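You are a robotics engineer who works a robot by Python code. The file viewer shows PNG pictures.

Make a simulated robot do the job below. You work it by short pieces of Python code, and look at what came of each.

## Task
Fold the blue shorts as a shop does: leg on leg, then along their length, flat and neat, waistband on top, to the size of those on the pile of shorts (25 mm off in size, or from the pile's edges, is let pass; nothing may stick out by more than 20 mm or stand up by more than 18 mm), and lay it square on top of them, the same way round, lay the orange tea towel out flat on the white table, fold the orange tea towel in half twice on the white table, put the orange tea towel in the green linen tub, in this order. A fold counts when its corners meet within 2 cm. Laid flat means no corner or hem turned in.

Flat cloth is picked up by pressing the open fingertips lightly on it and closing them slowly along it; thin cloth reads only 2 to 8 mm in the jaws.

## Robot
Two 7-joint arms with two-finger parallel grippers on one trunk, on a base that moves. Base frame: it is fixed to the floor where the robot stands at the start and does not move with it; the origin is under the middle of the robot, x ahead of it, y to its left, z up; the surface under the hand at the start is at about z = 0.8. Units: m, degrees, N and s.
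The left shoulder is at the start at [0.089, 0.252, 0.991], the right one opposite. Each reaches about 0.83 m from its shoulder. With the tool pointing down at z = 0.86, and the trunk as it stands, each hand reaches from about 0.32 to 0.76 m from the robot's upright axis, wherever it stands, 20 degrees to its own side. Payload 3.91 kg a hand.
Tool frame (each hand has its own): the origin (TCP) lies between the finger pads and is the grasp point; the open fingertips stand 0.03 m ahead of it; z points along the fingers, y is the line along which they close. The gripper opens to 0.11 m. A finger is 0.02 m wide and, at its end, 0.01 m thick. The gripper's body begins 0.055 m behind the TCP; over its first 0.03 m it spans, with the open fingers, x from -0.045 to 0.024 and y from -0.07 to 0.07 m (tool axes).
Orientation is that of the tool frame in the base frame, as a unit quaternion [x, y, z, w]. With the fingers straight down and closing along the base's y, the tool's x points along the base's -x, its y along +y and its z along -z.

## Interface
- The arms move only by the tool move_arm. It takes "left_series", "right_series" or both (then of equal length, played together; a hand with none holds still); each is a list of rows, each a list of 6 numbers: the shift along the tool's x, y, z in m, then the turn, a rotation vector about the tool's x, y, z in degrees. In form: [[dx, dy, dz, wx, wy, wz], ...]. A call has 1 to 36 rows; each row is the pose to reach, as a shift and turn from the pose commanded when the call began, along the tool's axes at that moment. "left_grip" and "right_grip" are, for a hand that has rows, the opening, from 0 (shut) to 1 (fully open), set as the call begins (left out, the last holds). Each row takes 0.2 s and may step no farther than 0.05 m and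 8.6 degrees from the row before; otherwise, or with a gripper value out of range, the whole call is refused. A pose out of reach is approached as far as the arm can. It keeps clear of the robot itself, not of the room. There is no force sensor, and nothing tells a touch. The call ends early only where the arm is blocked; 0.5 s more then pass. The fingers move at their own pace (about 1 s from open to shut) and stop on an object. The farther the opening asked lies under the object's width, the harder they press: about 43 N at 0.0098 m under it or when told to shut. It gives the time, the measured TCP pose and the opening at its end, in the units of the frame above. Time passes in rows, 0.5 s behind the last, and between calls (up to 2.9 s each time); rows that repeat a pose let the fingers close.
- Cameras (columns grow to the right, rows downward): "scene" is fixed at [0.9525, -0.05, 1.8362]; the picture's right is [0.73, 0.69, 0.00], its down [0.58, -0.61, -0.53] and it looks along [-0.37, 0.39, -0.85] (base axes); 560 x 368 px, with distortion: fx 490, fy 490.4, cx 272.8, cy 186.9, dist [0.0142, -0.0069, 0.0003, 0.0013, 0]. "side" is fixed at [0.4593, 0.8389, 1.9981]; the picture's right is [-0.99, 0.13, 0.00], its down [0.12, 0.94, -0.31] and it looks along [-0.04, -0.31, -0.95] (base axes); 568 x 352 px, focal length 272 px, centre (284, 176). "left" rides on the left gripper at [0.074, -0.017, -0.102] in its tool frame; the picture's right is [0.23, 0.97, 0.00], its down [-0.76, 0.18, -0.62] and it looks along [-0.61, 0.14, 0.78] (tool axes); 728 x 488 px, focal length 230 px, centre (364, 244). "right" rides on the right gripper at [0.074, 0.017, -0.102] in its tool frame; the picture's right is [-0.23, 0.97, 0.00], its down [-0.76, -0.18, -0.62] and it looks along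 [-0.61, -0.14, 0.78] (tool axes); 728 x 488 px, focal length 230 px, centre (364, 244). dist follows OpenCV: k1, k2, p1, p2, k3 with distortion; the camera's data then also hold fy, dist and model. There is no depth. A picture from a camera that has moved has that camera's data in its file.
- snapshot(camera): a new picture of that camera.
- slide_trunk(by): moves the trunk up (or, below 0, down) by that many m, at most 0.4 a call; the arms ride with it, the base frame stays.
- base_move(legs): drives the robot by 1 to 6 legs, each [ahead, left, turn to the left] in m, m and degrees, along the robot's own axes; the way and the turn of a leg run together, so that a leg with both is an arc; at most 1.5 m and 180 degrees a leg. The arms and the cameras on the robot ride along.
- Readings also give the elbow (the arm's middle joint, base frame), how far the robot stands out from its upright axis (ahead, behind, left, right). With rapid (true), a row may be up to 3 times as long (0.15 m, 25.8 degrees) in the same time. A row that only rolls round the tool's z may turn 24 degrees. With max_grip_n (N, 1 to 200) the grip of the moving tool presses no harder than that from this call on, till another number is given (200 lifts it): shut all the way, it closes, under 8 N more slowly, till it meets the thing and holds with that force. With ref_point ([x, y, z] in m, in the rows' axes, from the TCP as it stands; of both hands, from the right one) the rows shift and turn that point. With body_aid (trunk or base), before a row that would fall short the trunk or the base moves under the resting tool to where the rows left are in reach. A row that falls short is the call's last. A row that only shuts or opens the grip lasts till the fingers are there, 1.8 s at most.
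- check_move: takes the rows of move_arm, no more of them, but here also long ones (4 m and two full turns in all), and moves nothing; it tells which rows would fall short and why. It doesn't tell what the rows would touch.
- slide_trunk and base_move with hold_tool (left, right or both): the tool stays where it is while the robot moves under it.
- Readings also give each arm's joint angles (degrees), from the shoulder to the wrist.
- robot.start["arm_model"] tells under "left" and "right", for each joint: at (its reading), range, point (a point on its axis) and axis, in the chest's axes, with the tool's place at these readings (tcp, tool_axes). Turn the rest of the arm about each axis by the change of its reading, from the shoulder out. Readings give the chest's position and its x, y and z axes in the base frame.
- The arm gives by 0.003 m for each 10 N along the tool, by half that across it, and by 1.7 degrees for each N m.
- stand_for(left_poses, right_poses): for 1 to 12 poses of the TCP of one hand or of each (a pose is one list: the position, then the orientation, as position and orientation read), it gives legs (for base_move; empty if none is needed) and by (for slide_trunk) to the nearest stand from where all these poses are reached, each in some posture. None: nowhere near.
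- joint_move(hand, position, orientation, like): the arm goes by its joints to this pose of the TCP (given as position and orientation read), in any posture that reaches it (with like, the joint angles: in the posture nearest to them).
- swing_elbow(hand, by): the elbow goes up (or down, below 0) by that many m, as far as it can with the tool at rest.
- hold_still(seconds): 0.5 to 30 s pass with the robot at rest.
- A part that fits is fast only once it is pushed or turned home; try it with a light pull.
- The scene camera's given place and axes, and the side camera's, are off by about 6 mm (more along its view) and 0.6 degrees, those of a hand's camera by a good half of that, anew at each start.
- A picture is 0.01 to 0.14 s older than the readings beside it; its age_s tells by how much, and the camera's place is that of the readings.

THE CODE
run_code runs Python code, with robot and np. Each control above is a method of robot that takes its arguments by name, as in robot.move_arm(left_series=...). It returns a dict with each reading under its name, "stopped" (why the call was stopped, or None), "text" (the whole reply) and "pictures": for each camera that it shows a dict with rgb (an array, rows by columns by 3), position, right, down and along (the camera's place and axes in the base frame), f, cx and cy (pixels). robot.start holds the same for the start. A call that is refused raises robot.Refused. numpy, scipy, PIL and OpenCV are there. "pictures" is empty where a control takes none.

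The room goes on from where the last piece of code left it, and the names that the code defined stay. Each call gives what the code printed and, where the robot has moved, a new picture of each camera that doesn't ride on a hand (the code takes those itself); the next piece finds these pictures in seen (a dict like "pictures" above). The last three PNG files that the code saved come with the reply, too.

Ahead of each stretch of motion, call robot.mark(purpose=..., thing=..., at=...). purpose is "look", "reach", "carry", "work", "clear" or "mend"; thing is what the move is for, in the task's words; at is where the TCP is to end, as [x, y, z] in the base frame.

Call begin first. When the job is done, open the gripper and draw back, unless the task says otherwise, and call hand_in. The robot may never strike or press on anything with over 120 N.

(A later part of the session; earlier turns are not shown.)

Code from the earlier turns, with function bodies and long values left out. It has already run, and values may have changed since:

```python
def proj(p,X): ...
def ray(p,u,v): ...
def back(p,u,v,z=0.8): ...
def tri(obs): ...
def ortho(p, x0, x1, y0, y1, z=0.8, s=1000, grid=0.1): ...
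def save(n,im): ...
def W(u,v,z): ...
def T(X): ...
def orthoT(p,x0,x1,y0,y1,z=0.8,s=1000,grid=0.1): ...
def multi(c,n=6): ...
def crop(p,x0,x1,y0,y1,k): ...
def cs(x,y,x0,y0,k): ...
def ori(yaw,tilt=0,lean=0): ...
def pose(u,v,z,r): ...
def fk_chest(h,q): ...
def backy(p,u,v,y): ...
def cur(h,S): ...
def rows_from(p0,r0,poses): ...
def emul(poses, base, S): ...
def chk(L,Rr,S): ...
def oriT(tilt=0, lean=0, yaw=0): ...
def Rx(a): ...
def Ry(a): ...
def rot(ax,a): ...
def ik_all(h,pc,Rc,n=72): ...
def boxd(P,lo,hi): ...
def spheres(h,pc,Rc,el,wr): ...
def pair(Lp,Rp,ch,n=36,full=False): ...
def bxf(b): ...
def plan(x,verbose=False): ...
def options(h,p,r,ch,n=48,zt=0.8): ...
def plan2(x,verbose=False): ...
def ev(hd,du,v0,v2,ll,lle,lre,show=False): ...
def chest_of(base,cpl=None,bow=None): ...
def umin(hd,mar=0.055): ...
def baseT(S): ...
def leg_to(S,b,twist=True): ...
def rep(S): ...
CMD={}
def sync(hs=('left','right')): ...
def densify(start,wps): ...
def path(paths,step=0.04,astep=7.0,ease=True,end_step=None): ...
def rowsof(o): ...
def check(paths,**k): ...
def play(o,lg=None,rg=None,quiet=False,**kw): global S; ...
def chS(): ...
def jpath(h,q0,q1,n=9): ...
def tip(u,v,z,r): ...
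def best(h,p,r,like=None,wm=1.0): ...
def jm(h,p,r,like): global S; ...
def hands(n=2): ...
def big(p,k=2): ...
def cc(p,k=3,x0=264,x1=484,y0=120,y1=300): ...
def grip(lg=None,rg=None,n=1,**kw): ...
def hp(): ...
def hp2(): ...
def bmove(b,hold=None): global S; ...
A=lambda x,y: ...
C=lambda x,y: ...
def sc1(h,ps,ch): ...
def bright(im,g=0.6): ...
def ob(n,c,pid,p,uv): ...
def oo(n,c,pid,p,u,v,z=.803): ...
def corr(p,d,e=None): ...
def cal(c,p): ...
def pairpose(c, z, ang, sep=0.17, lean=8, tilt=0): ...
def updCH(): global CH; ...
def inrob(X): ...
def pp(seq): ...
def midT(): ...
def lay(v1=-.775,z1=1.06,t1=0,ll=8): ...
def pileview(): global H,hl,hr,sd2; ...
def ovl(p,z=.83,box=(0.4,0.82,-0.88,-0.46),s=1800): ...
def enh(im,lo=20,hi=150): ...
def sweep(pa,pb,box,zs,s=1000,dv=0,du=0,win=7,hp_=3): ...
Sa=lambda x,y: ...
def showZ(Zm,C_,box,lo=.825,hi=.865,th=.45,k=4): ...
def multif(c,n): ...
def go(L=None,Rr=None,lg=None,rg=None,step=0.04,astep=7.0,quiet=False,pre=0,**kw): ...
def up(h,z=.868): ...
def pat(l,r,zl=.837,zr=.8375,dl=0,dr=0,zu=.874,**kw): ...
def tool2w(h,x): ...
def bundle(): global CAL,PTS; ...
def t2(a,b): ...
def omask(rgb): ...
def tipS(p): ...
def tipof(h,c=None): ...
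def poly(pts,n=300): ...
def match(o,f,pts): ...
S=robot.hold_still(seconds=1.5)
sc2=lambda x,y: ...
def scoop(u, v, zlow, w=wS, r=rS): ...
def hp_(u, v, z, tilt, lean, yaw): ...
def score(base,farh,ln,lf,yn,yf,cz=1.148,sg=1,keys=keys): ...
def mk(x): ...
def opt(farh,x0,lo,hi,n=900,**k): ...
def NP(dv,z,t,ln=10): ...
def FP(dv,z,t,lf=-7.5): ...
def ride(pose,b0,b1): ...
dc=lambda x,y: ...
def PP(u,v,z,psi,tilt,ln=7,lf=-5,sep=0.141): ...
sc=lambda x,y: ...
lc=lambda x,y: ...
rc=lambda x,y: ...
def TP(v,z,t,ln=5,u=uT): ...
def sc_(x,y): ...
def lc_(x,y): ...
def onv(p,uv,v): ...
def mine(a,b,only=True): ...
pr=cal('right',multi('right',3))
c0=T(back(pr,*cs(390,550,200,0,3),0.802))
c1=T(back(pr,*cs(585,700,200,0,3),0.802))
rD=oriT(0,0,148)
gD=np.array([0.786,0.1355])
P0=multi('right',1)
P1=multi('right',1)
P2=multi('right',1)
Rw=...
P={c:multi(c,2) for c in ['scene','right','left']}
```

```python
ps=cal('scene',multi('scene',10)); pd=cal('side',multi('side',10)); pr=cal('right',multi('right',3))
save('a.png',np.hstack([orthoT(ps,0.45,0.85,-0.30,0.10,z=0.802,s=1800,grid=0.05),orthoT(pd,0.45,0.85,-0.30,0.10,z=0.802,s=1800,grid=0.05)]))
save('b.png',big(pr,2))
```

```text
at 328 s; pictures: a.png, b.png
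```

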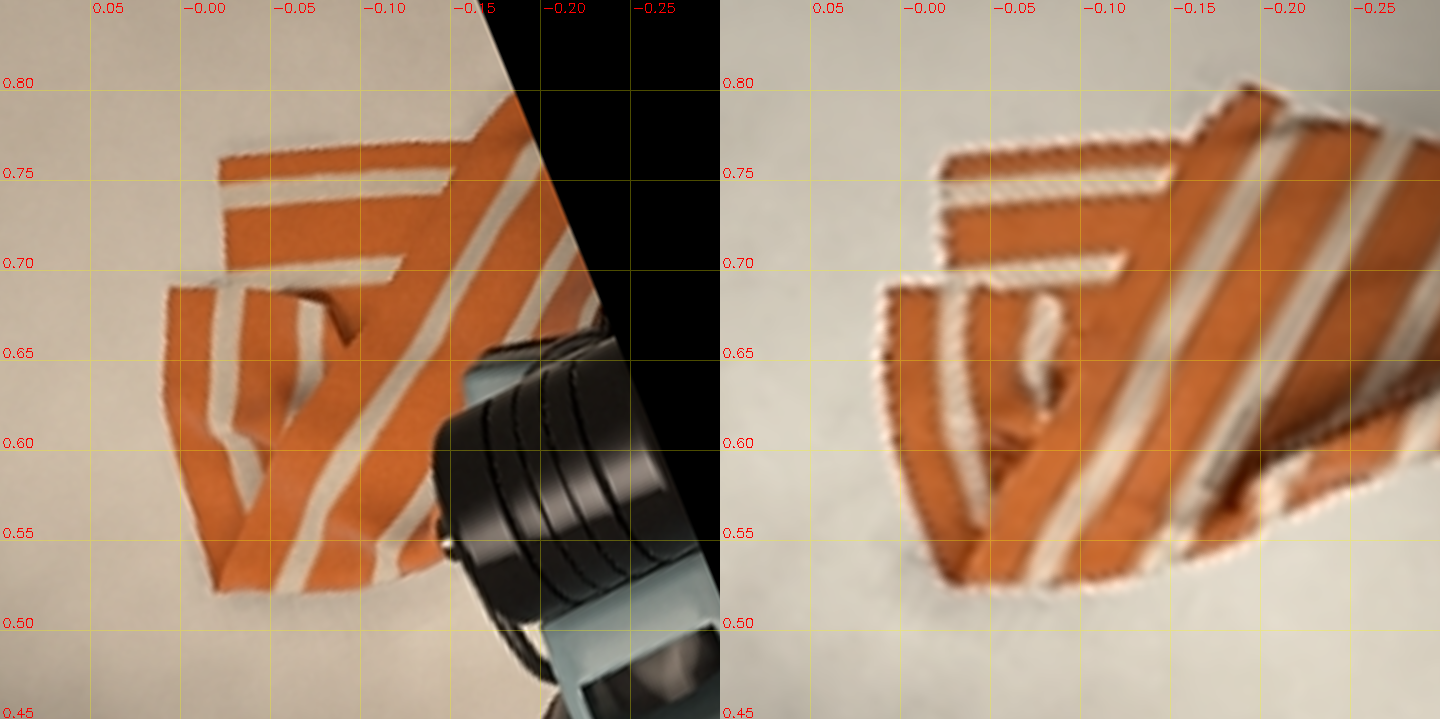

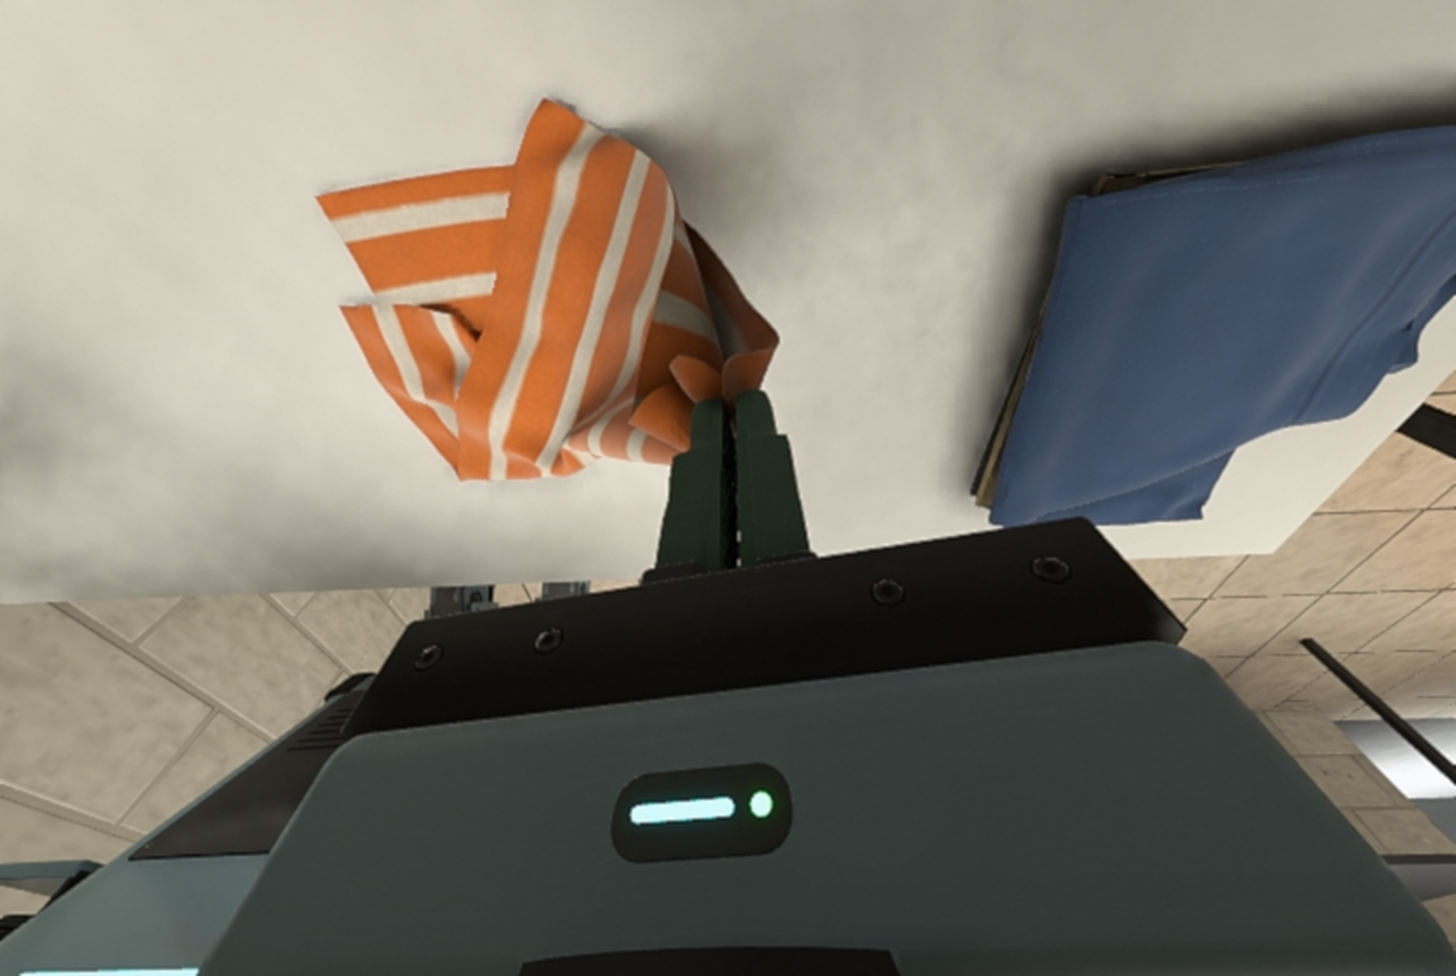

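```python
rE=oriT(0,0,3); gE=np.array([0.7485,-0.0545])
B5=(0.17,0.0,0)
print(pair(tip(*gE,0.80,rE),CMD['right'],chest_of(B5),full=True))
robot.mark(purpose='mend',thing='orange tea towel',at=list(tip(*gE,0.80,rE)[0]))
bmove(B5,hold='right')
go([tip(0.71,0.0,0.895,oriT(0,0,-10)),tip(*gE,0.84,rE)],None,lg=0.43,step=0.036)
P={c:multi(c,3) for c in ['scene','left']}
Pc={c:cal(c,P[c]) for c in P}
save('a.png',big(P['left'],2)); save('b.png',orthoT(Pc['left'],0.66,0.82,-0.14,0.04,z=0.802,s=5000,grid=0.02))
```

```text
(np.float64(0.05165996120971243), array([105.,  -8., -94.,  47.,  83., -81.,  59.]), array([ 136.,   49.,  -98.,   91.,  103.,  -97., -148.]), array([0.55, 0.18, 1.07]), array([ 0.46, -0.48,  1.22]))
t 331.2 stopped None base [ 0.169  0.005 -0.1  ]
left [0.6    0.1657 0.9609] z-ax [-0. -0. -1.] y-ax [ 0.77  0.64 -0.  ] w 0.0386 q [115.6, 42.8, -87.0, 118.6, 90.8, -92.4, 25.9] el [0.5  0.46 1.14]
right [ 0.7092 -0.3015  1.0689] z-ax [ 0.  0. -1.] y-ax [ 0.17 -0.99 -0.  ] w 0.0026 q [142.0, 47.5, -106.9, 90.0, -73.0, 92.2, 30.3] el [ 0.46 -0.48  1.24]
 chest 1.149
drift {'right': array([-0.8, -1.5, -1.1])}
t 333.8 stopped None base [ 0.169  0.005 -0.1  ]
left [ 0.7486 -0.0541  0.8695] z-ax [-0.  0. -1.] y-ax [-0.05  1.    0.  ] w 0.0476 q [107.9, -6.8, -90.2, 49.2, 82.9, -85.3, 59.5] el [0.56 0.18 1.09]
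right [ 0.7094 -0.3005  1.0691] z-ax [ 0.  0. -1.] y-ax [ 0.17 -0.99 -0.  ] w 0.0026 q [142.1, 47.5, -106.9, 90.0, -73.0, 92.3, 30.3] el [ 0.46 -0.48  1.24]
left joints allow a turn about the tool's z of: [230.0, -110.0] chest 1.148
err mm {'left': array([ 0.1,  0.4, -0.5])} 10 rows
at 334 s; pictures: scene, side, a.png, b.png
```

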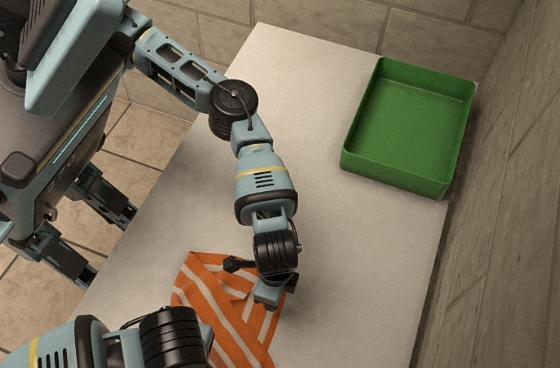

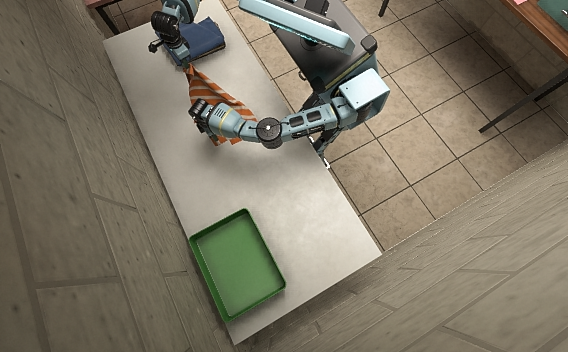

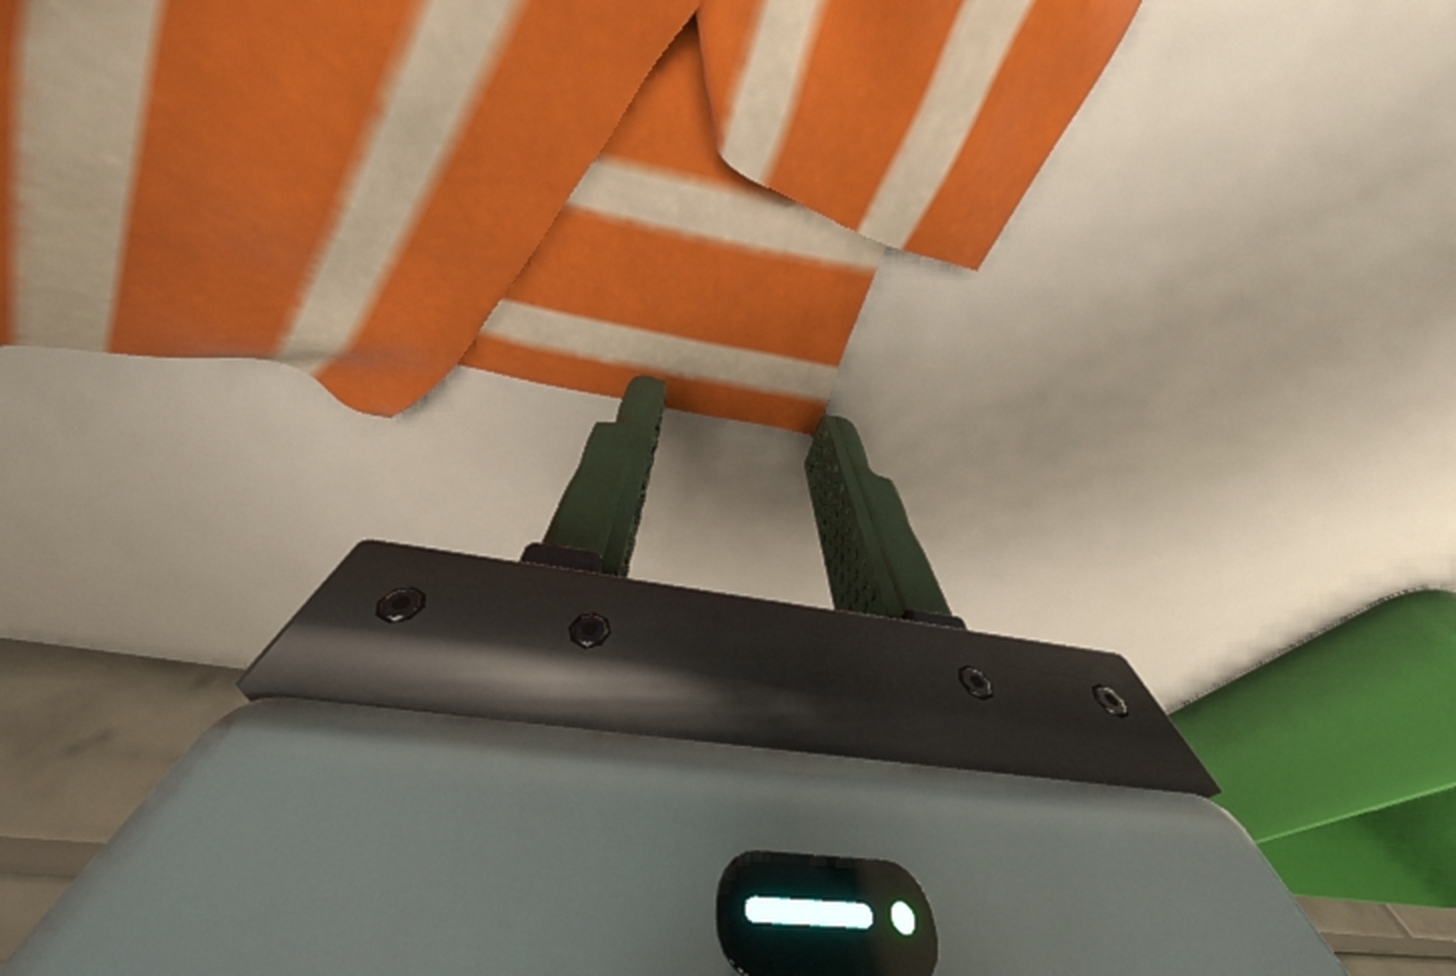

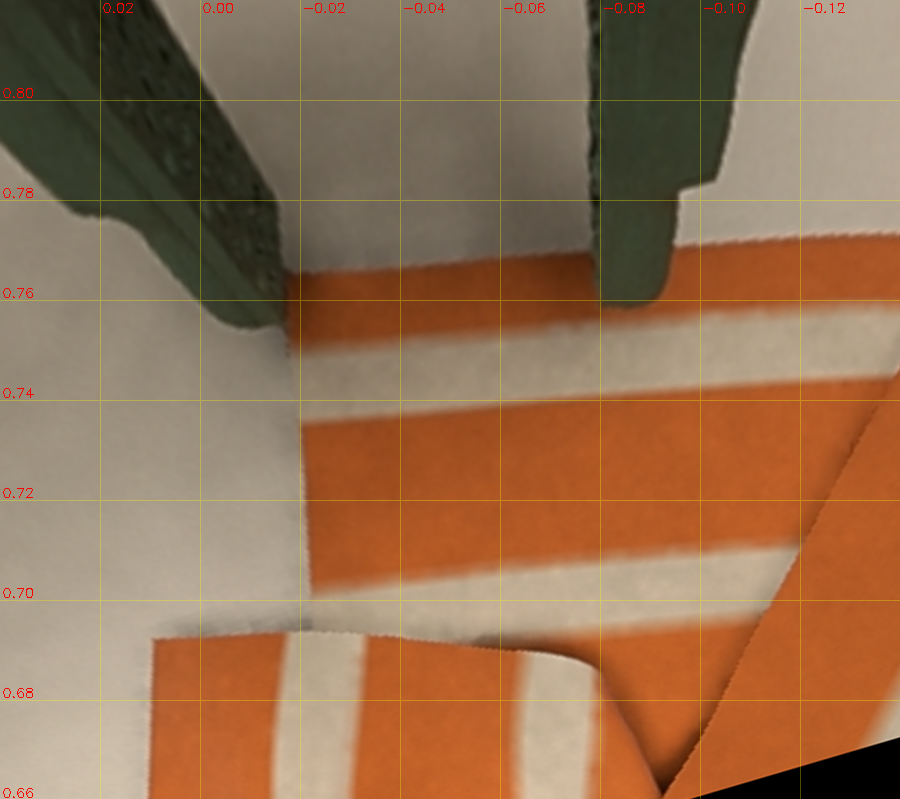

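```python
gE=np.array([0.7500,-0.0518])
go([tip(*gE,0.812,rE),tip(*gE,0.7997,rE)],None,step=0.018)
P0=multi('left',1)
grip(0.2,None,3,max_grip_n=25)
P1=multi('left',1)
grip(0.0,None,1,max_grip_n=25); rep(S)
P2=multi('left',1)
save('a.png',np.hstack([crop(p,290,450,130,270,3) for p in (P0,P1,P2)]))
```

```text
t 334.9 stopped None base [ 0.169  0.005 -0.1  ]
left [ 0.7503 -0.0517  0.8309] z-ax [ 0.  0. -1.] y-ax [-0.05  1.    0.  ] w 0.0476 q [104.9, -7.9, -93.1, 45.7, 82.6, -81.1, 57.6] el [0.55 0.18 1.07]
right [ 0.7092 -0.3006  1.0692] z-ax [ 0.  0. -1.] y-ax [ 0.17 -0.99 -0.  ] w 0.0026 q [141.9, 47.5, -107.0, 90.0, -73.0, 92.2, 30.3] el [ 0.46 -0.48  1.24]
left joints allow a turn about the tool's z of: [230.0, -110.0] chest 1.1491
err mm {'left': array([0.3, 0.1, 1.2])} 4 rows
t 338.3 stopped None base [ 0.169  0.005 -0.1  ]
left [ 0.7501 -0.0518  0.8308] z-ax [ 0.  0. -1.] y-ax [-0.05  1.    0.  ] w 0.0024 q [104.8, -7.7, -92.9, 46.2, 82.3, -81.0, 57.8] el [0.55 0.18 1.07]
right [ 0.7094 -0.3007  1.069 ] z-ax [ 0.  0. -1.] y-ax [ 0.17 -0.99 -0.  ] w 0.0026 q [141.9, 47.5, -107.0, 90.0, -73.0, 92.2, 30.3] el [ 0.46 -0.48  1.24]
left joints allow a turn about the tool's z of: [230.0, -110.0] chest 1.149
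at 338 s; pictures: scene, side, a.png
```

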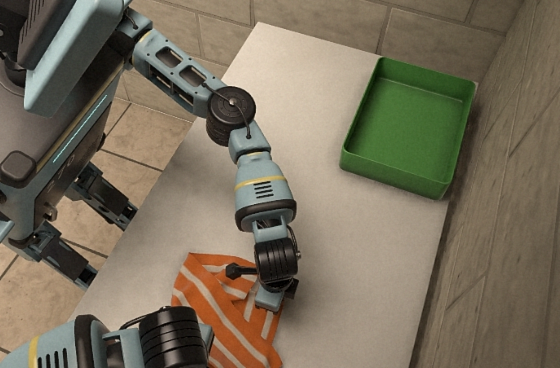

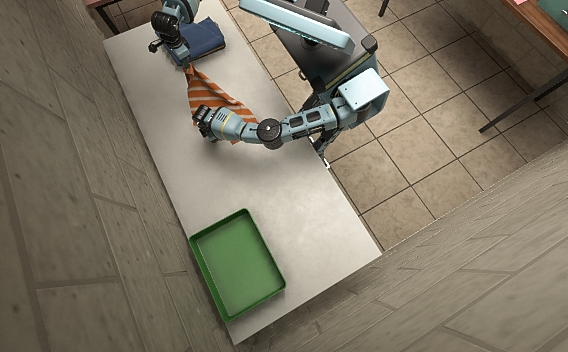

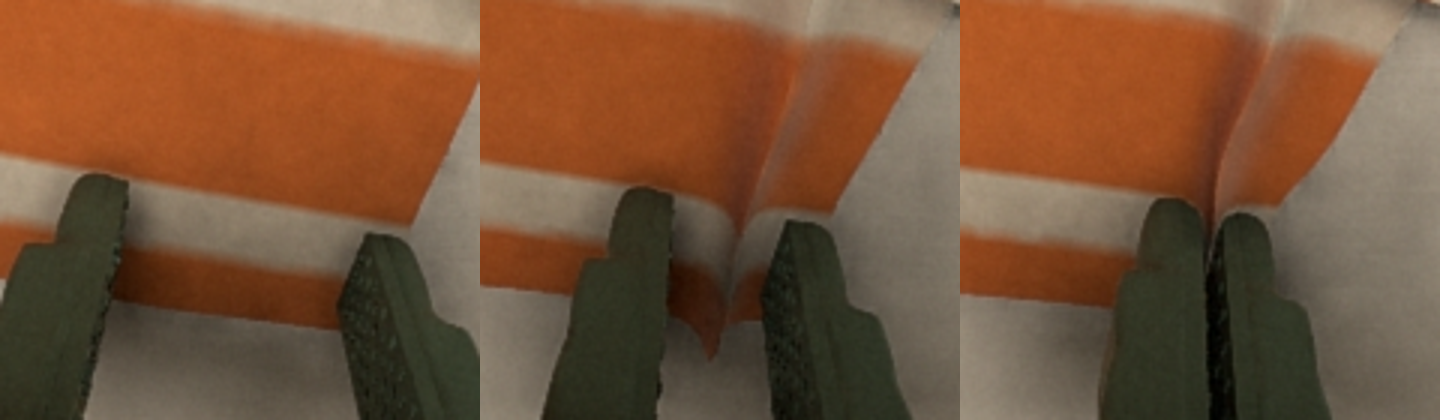

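```python
B6=(0.03,0.0,0)
rL=oriT(0,0,0); rR=oriT(0,0,180)
sep=0.2025
def LR(u,z,s=sep,ln=0,vc=0.0): return hp_(u,vc+s,z,0,ln,0),hp_(u,vc-s,z,0,ln,180)
for u,z,ln in [(0.325,1.18,0),(0.33,1.18,10),(0.335,1.05,0),(0.42,0.97,0),(0.55,0.88,0),(0.735,0.815,0),(0.76,0.80,0)]:
    print(u,z,pair(*LR(u,z,ln=ln),chest_of(B6),full=True))
top=LR(0.33,1.18); Le=emul([top[0]],B6,S)[0]; Re=emul([top[1]],B6,S)[0]
Lw=[tip(0.745,-0.04,0.86,oriT(0,0,2)),tip(0.70,0.06,1.02,rL),tip(0.60,0.17,1.15,rL),Le]
Rw=[tip(0.708,-0.298,1.055,oriT(0,0,189)),tip(0.685,-0.275,1.11,oriT(0,0,186)),tip(0.60,-0.225,1.17,oriT(0,0,182)),Re]
print([round(float(pair(a,b,chS())),3) for a,b in zip(Lw,Rw)],[round(float(np.linalg.norm(tipof('left',a)-tipof('right',b))),3) for a,b in zip(Lw,Rw)])
check({'left':Lw,'right':Rw},step=0.035)
```

```text
0.325 1.18 (np.float64(0.046921924442938676), array([ -3., 130.,  76., 125., 140., -96.,  73.]), array([  -3.,  130.,   76.,  125.,  140.,  -96., -107.]), array([0.22, 0.49, 1.34]), array([ 0.22, -0.49,  1.34]))
0.33 1.18 (np.float64(0.03203834828340471), array([ -14.,  128.,   93.,  130.,  131., -100.,   82.]), array([ -14.,  128.,   93.,  130.,  131., -100.,  -98.]), array([0.24, 0.5 , 1.32]), array([ 0.24, -0.5 ,  1.32]))
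0.335 1.05 (np.float64(0.014198206066181456), array([ 118.,   50.,  -61.,  140.,  115., -108.,   94.]), array([ 118.,   50.,  -61.,  140.,  115., -108.,  -86.]), array([0.33, 0.49, 1.16]), array([ 0.33, -0.49,  1.16]))
0.42 0.97 (np.float64(0.051654975695226424), array([118.,  51., -81., 129.,  97., -97.,  78.]), array([ 118.,   51.,  -81.,  129.,   97.,  -97., -102.]), array([0.33, 0.49, 1.15]), array([ 0.33, -0.49,  1.15]))
0.55 0.88 (np.float64(0.12070681302664989), array([ 127.,   39., -111.,   99.,   96.,  -75.,   58.]), array([ 127.,   39., -111.,   99.,   96.,  -75., -122.]), array([0.37, 0.44, 1.18]), array([ 0.37, -0.44,  1.18]))
0.735 0.815 (np.float64(-0.011731295730823543), array([ 112.,   -8.,  146.,   13., -145.,  -75.,    1.]), array([ 102.,   -1.,  -35.,   13.,   34.,  -86., -172.]), array([0.42, 0.22, 1.09]), array([ 0.42, -0.23,  1.08]))
0.76 0.8 (np.float64(-0.06595197337043524), array([ 111.,   -8.,  146.,   13., -145.,  -74.,    0.]), array([ 102.,    0.,  -45.,   13.,   44.,  -85., -171.]), array([0.42, 0.22, 1.09]), array([ 0.42, -0.23,  1.08]))
[0.067, 0.06, 0.038, 0.051] [0.326, 0.347, 0.396, 0.405]
18 every row is in reach
at 339 s; pictures: scene, side
```

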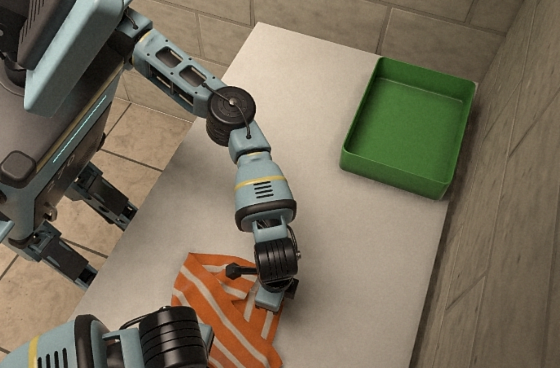

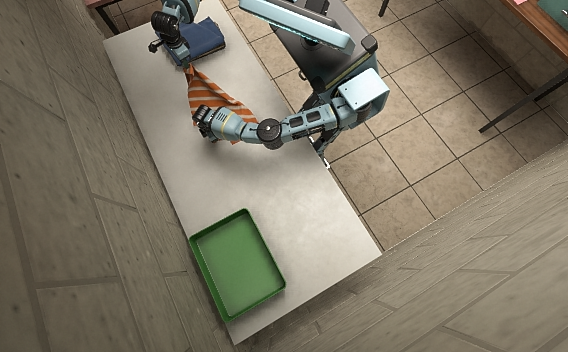

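```python
Lw[-1]=LR(0.50,1.185)[0]; Rw[-1]=LR(0.50,1.185)[1]
robot.mark(purpose='mend',thing='orange tea towel',at=list(Rw[-1][0]))
go(Lw,Rw,step=0.035)
```

```text
t 342.8 stopped None base [ 0.17   0.005 -0.1  ]
left [0.4998 0.2026 1.2148] z-ax [-0. -0. -1.] y-ax [-0.01  1.   -0.  ] w 0.0026 q [150.9, 47.6, -77.5, 118.4, 130.6, -109.4, 81.2] el [0.43 0.48 1.28]
right [ 0.4999 -0.2016  1.2146] z-ax [-0.  0. -1.] y-ax [ 0. -1. -0.] w 0.0028 q [159.5, 48.3, -88.0, 118.2, -47.5, 104.8, 76.0] el [ 0.41 -0.48  1.31]
left joints allow a turn about the tool's z of: [250.0, -100.0] | right joints allow a turn about the tool's z of: [100.0, -250.0] chest 1.1484
err mm {'left': array([-0.2,  0.1, -0.2]), 'right': array([-0.1,  0.9, -0.4])} 18 rows
at 343 s; pictures: scene, side
```

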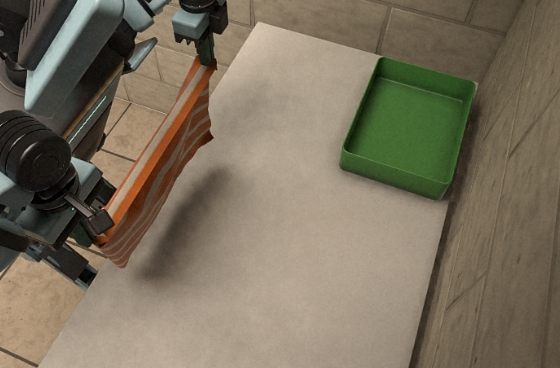

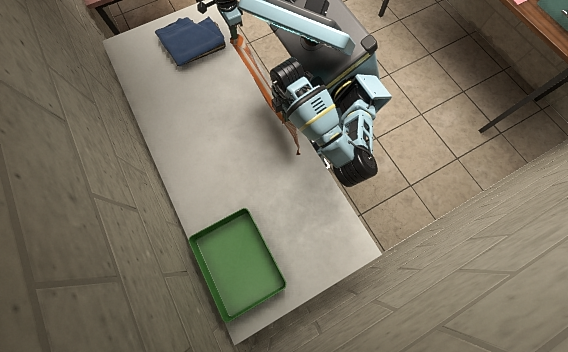

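```python
P={c:multi(c,3) for c in ['scene','left','right','side']}
Pc={c:cal(c,P[c]) for c in P}
save('a.png',big(P['scene'],2)); save('b.png',np.vstack([P['left']['rgb'],P['right']['rgb']])); save('c.png',crop(P['side'],170,370,20,220,5))
```

```text
at 346 s; pictures: a.png, b.png, c.png
```

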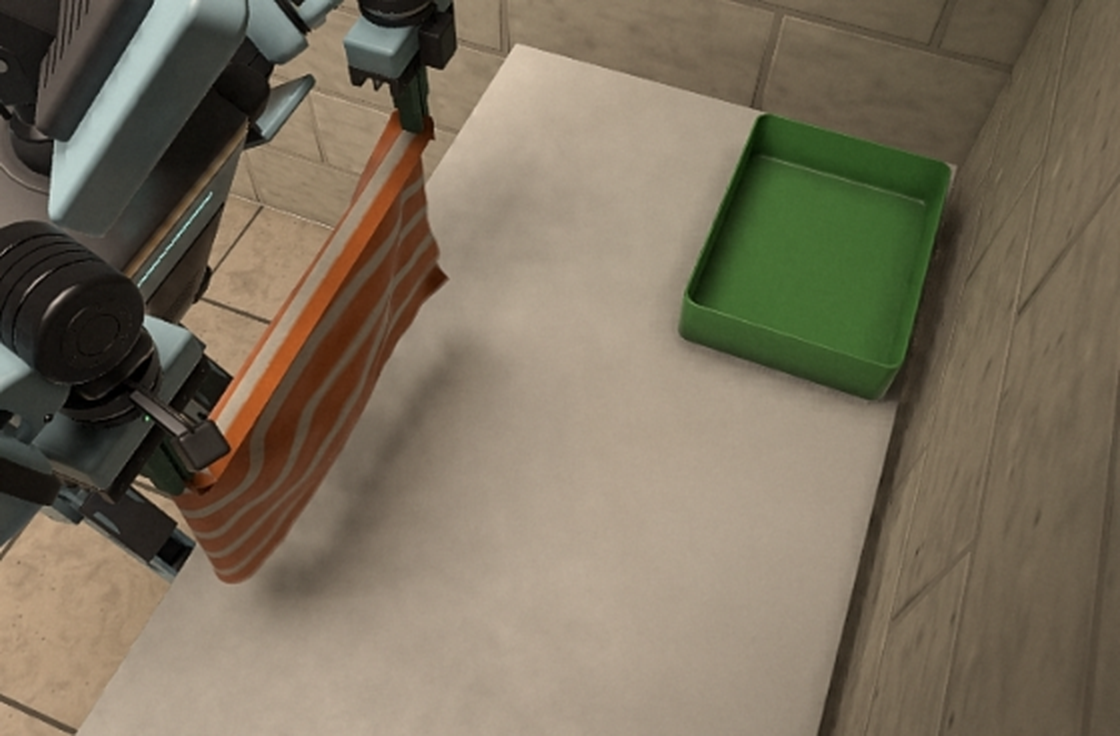

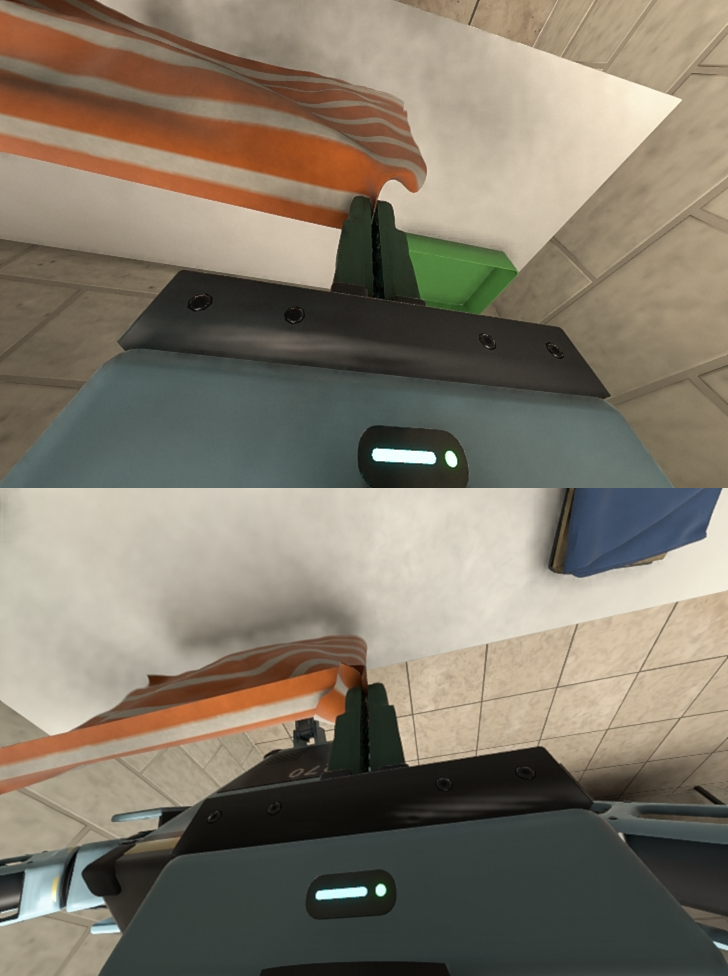

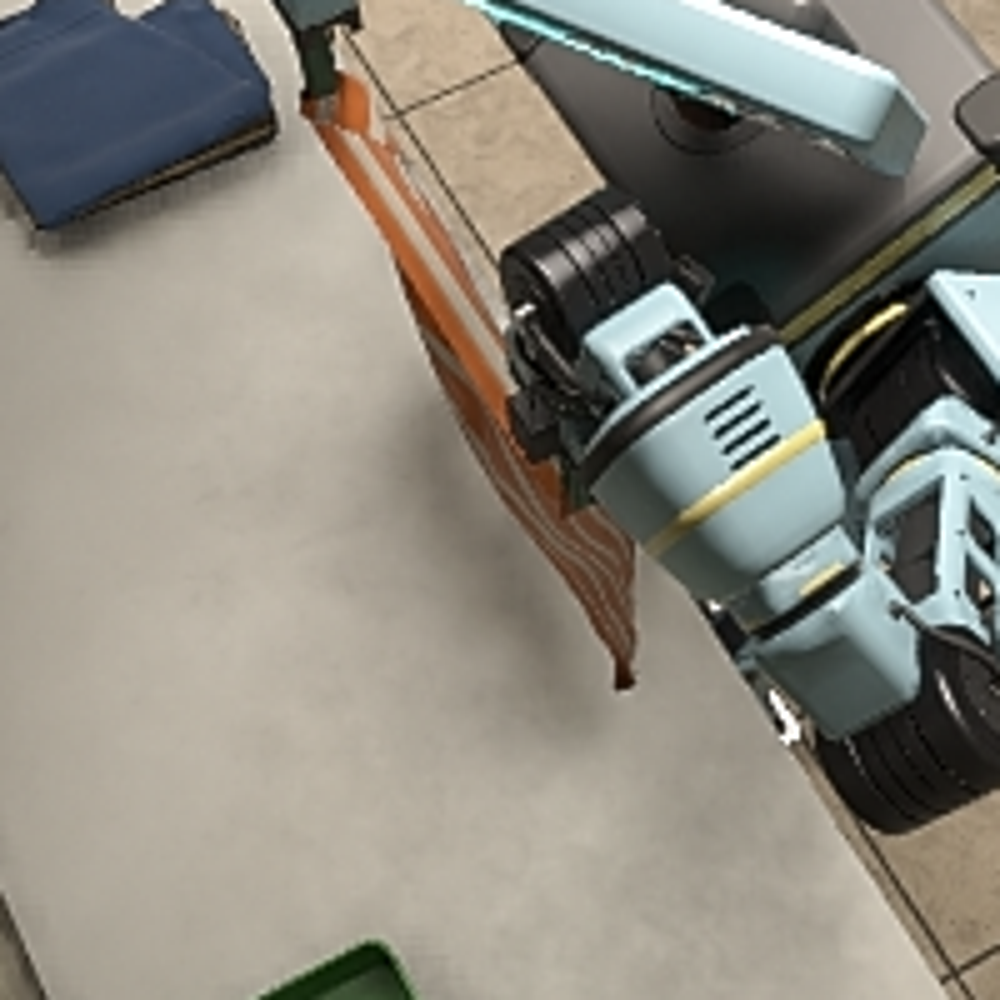

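```python
def LR(u,z,s=sep,ln=0,vc=0.0,yl=0,yr=225): return hp_(u,vc+s,z,0,ln,yl),hp_(u,vc-s,z,0,ln,yr)
for bu in (0.05,0.07,0.09):
    print(bu,[round(float(pair(*LR(u,z,ln=ln),chest_of((bu,0,0)),24)),3) for u,z,ln in [(0.335,1.185,-15),(0.335,1.10,-20),(0.38,1.04,-15),(0.46,0.97,-5),(0.58,0.88,3),(0.735,0.815,10),(0.735,0.815,0)]])
for a in [(445,280),(437,262),(230,580)]:
    print([T(back(Pc['scene'],*cs(*a,0,0,2),z)).round(3) for z in (0.85,0.87)])
print(T(tri([(Pc['scene'],*cs(447,278,0,0,2)),(Pc['side'],*cs(618,688,170,20,5))])[0]))
```

```text
0.05 [0.036, 0.047, 0.06, 0.079, 0.127, 0.101, 0.028]
0.07 [0.04, 0.028, 0.047, 0.065, 0.127, 0.134, 0.067]
0.09 [0.033, 0.009, 0.034, 0.051, 0.115, 0.135, 0.106]
[array([0.472, 0.267, 0.85 ]), array([0.48 , 0.254, 0.87 ])]
[array([0.45, 0.29, 0.85]), array([0.459, 0.276, 0.87 ])]
[array([ 0.433, -0.178,  0.85 ]), array([ 0.442, -0.182,  0.87 ])]
[0.48805287 0.24068617 0.89524034]
at 346 s; pictures: none, as the robot has not moved
```

```python
B6=(0.07,0.0,0)
robot.mark(purpose='mend',thing='orange tea towel',at=list(LR(0.735,0.83,ln=8)[1][0]))
bmove(B6)
way=[LR(0.355,1.165,ln=-10,yr=205),LR(0.348,1.065,ln=-19,yr=228)]
go([a for a,b in way],[b for a,b in way],step=0.025)
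P={c:multi(c,2) for c in ['scene','left','right','side']}
Pc={c:cal(c,P[c]) for c in P}
save('a.png',crop(P['scene'],0,260,40,300,4)); save('b.png',np.vstack([P['left']['rgb'],P['right']['rgb']])); save('c.png',crop(P['side'],200,400,0,200,5))
```

```text
t 347.4 stopped None base [ 0.068 -0.008 -0.2  ]
left [0.4019 0.198  1.2147] z-ax [-0. -0. -1.] y-ax [-0.01  1.   -0.  ] w 0.0026 q [150.9, 47.5, -77.5, 118.3, 130.5, -109.4, 81.1] el [0.33 0.47 1.28]
right [ 0.4028 -0.2062  1.215 ] z-ax [-0.  0. -1.] y-ax [ 0.01 -1.   -0.  ] w 0.0028 q [159.5, 48.3, -88.0, 118.1, -47.5, 104.9, 75.8] el [ 0.31 -0.48  1.31]
 chest 1.1484
t 349.9 stopped None base [ 0.068 -0.007 -0.2  ]
left [0.3564 0.2019 1.0941] z-ax [-0.32 -0.01 -0.95] y-ax [ 0.    1.   -0.01] w 0.0026 q [137.5, 53.3, -85.1, 131.6, 132.8, -99.9, 83.3] el [0.34 0.5  1.22]
right [ 0.3568 -0.2014  1.0938] z-ax [-0.33  0.   -0.95] y-ax [ 0.7  -0.67 -0.24] w 0.0028 q [137.0, 51.7, -84.7, 131.2, -47.1, 99.4, 36.5] el [ 0.35 -0.5   1.22]
left joints allow a turn about the tool's z of: [270.0, -100.0] | right joints allow a turn about the tool's z of: [150.0, -220.0] chest 1.1486
err mm {'left': array([-1.4, -0.6,  0.7]), 'right': array([-0.9,  1.1,  0.4])} 9 rows
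at 351 s; pictures: scene, side, a.png, b.png, c.png
```

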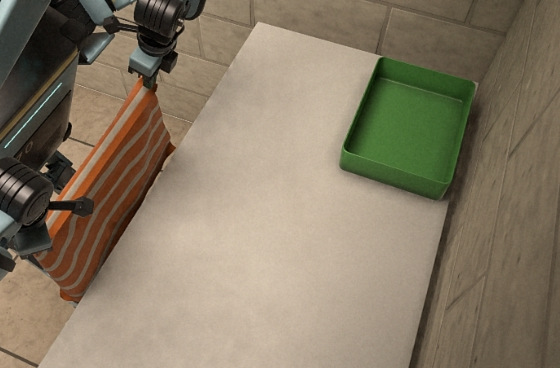

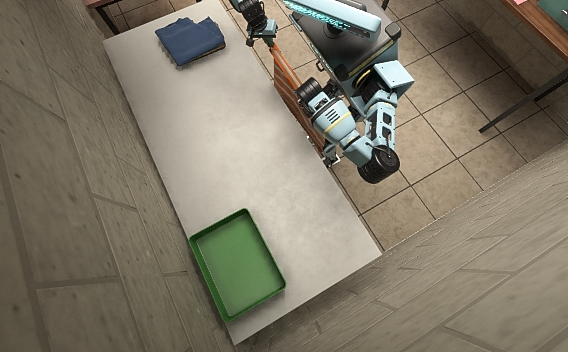

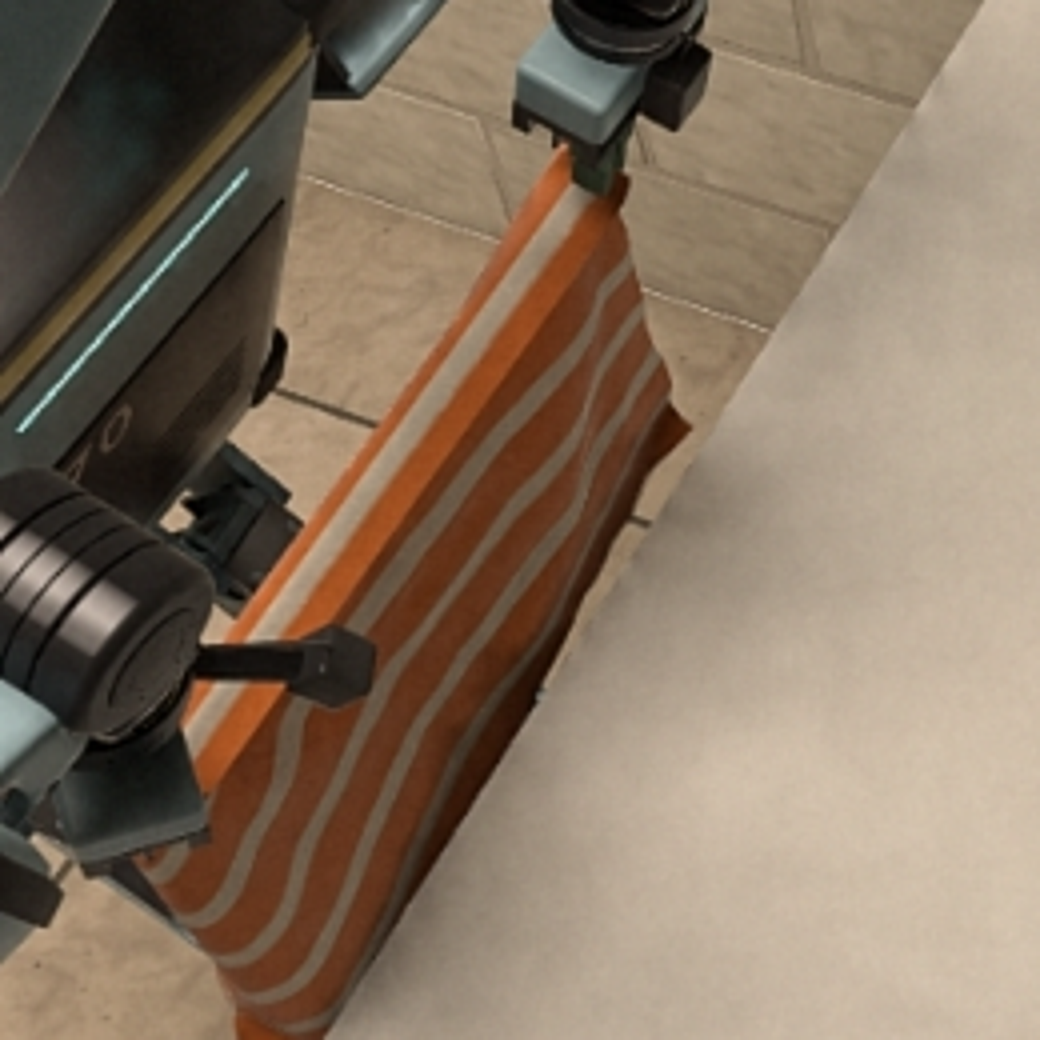

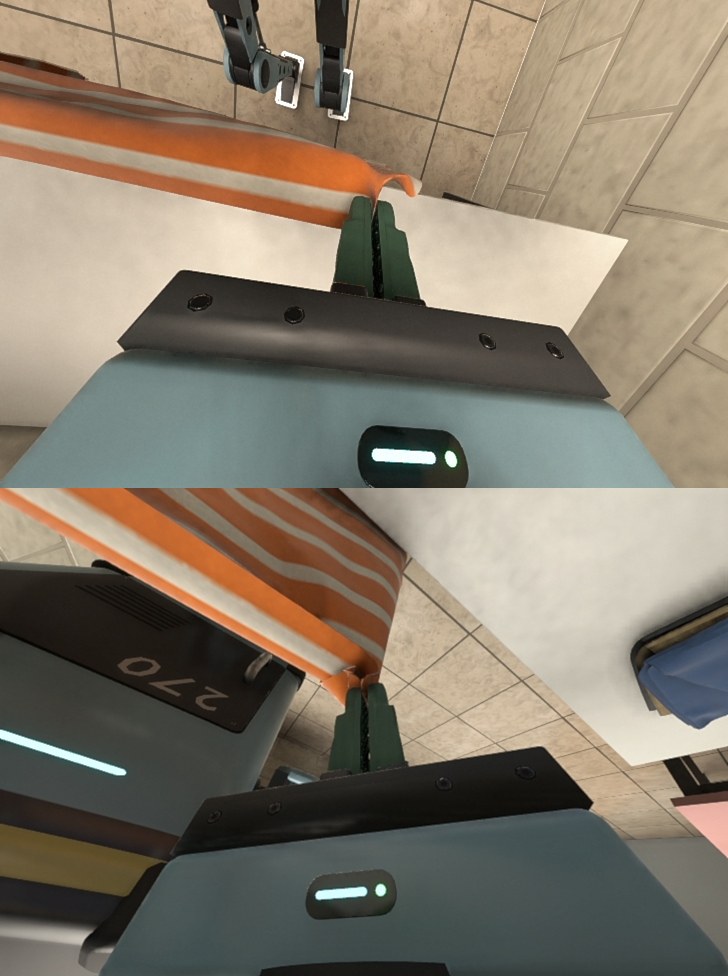

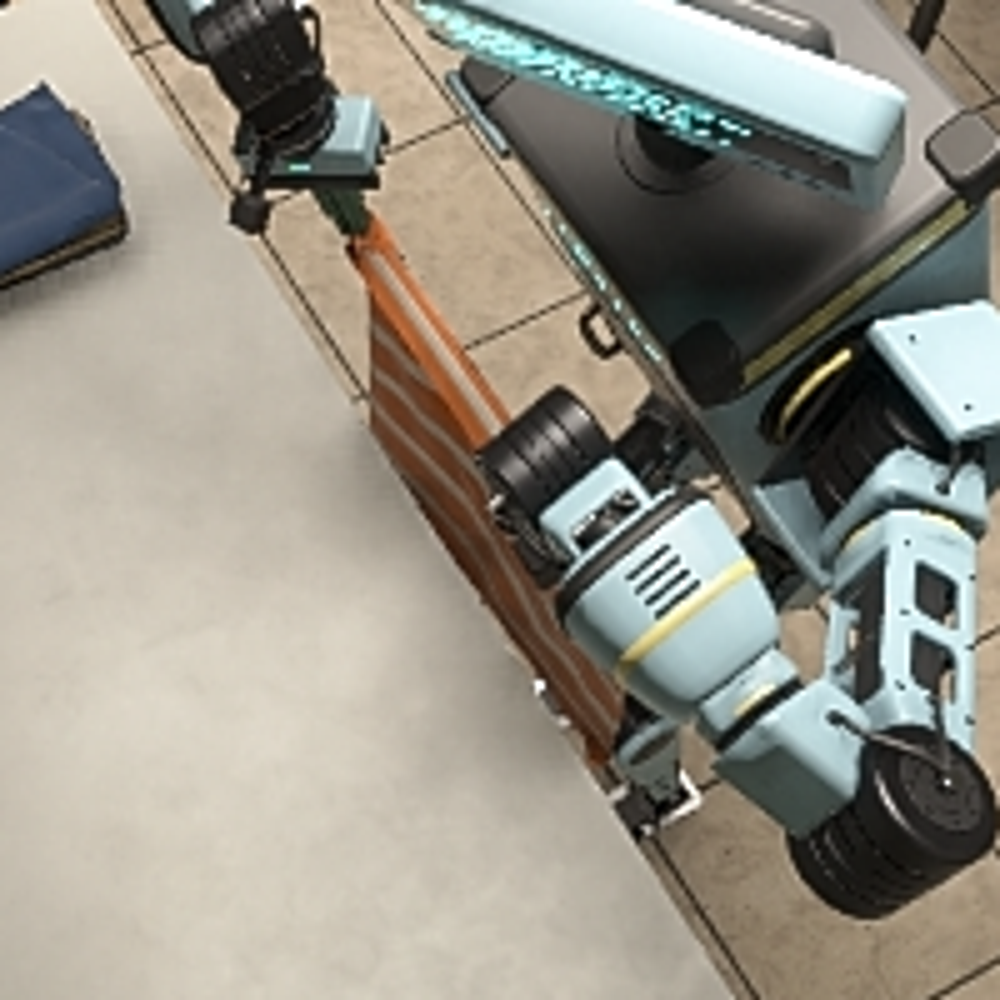

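```python
way=[LR(0.372,1.01,ln=-17,yr=228),LR(0.43,0.955,ln=-10,yr=228),LR(0.52,0.90,ln=-2,yr=228),LR(0.63,0.86,ln=3,yr=226),LR(0.735,0.835,ln=5,yr=222)]
go([a for a,b in way],[b for a,b in way],step=0.03)
P={c:multi(c,2) for c in ['scene','left','right','side']}
Pc={c:cal(c,P[c]) for c in P}
save('a.png',big(P['scene'],2)); save('b.png',np.vstack([P['left']['rgb'],P['right']['rgb']])); save('c.png',crop(P['side'],170,340,50,220,6))
```

```text
t 356.2 stopped None base [ 0.068 -0.007 -0.2  ]
left [0.7319 0.2018 0.8653] z-ax [ 0.09 -0.   -1.  ] y-ax [ 0.  1. -0.] w 0.0026 q [111.9, 23.0, -97.7, 57.8, 88.4, -75.5, 35.7] el [0.45 0.35 1.11]
right [ 0.7318 -0.2025  0.8657] z-ax [ 0.08  0.   -1.  ] y-ax [ 0.67 -0.74  0.05] w 0.0028 q [111.4, 22.1, -96.6, 57.1, -92.1, 76.2, -6.2] el [ 0.45 -0.35  1.11]
left joints allow a turn about the tool's z of: [200.0, -130.0] | right joints allow a turn about the tool's z of: [170.0, -160.0] chest 1.1479
err mm {'left': array([-0.5, -0.7,  0.4]), 'right': array([-0.6,  0. ,  0.8])} 17 rows
at 356 s; pictures: scene, side, a.png, b.png, c.png
```

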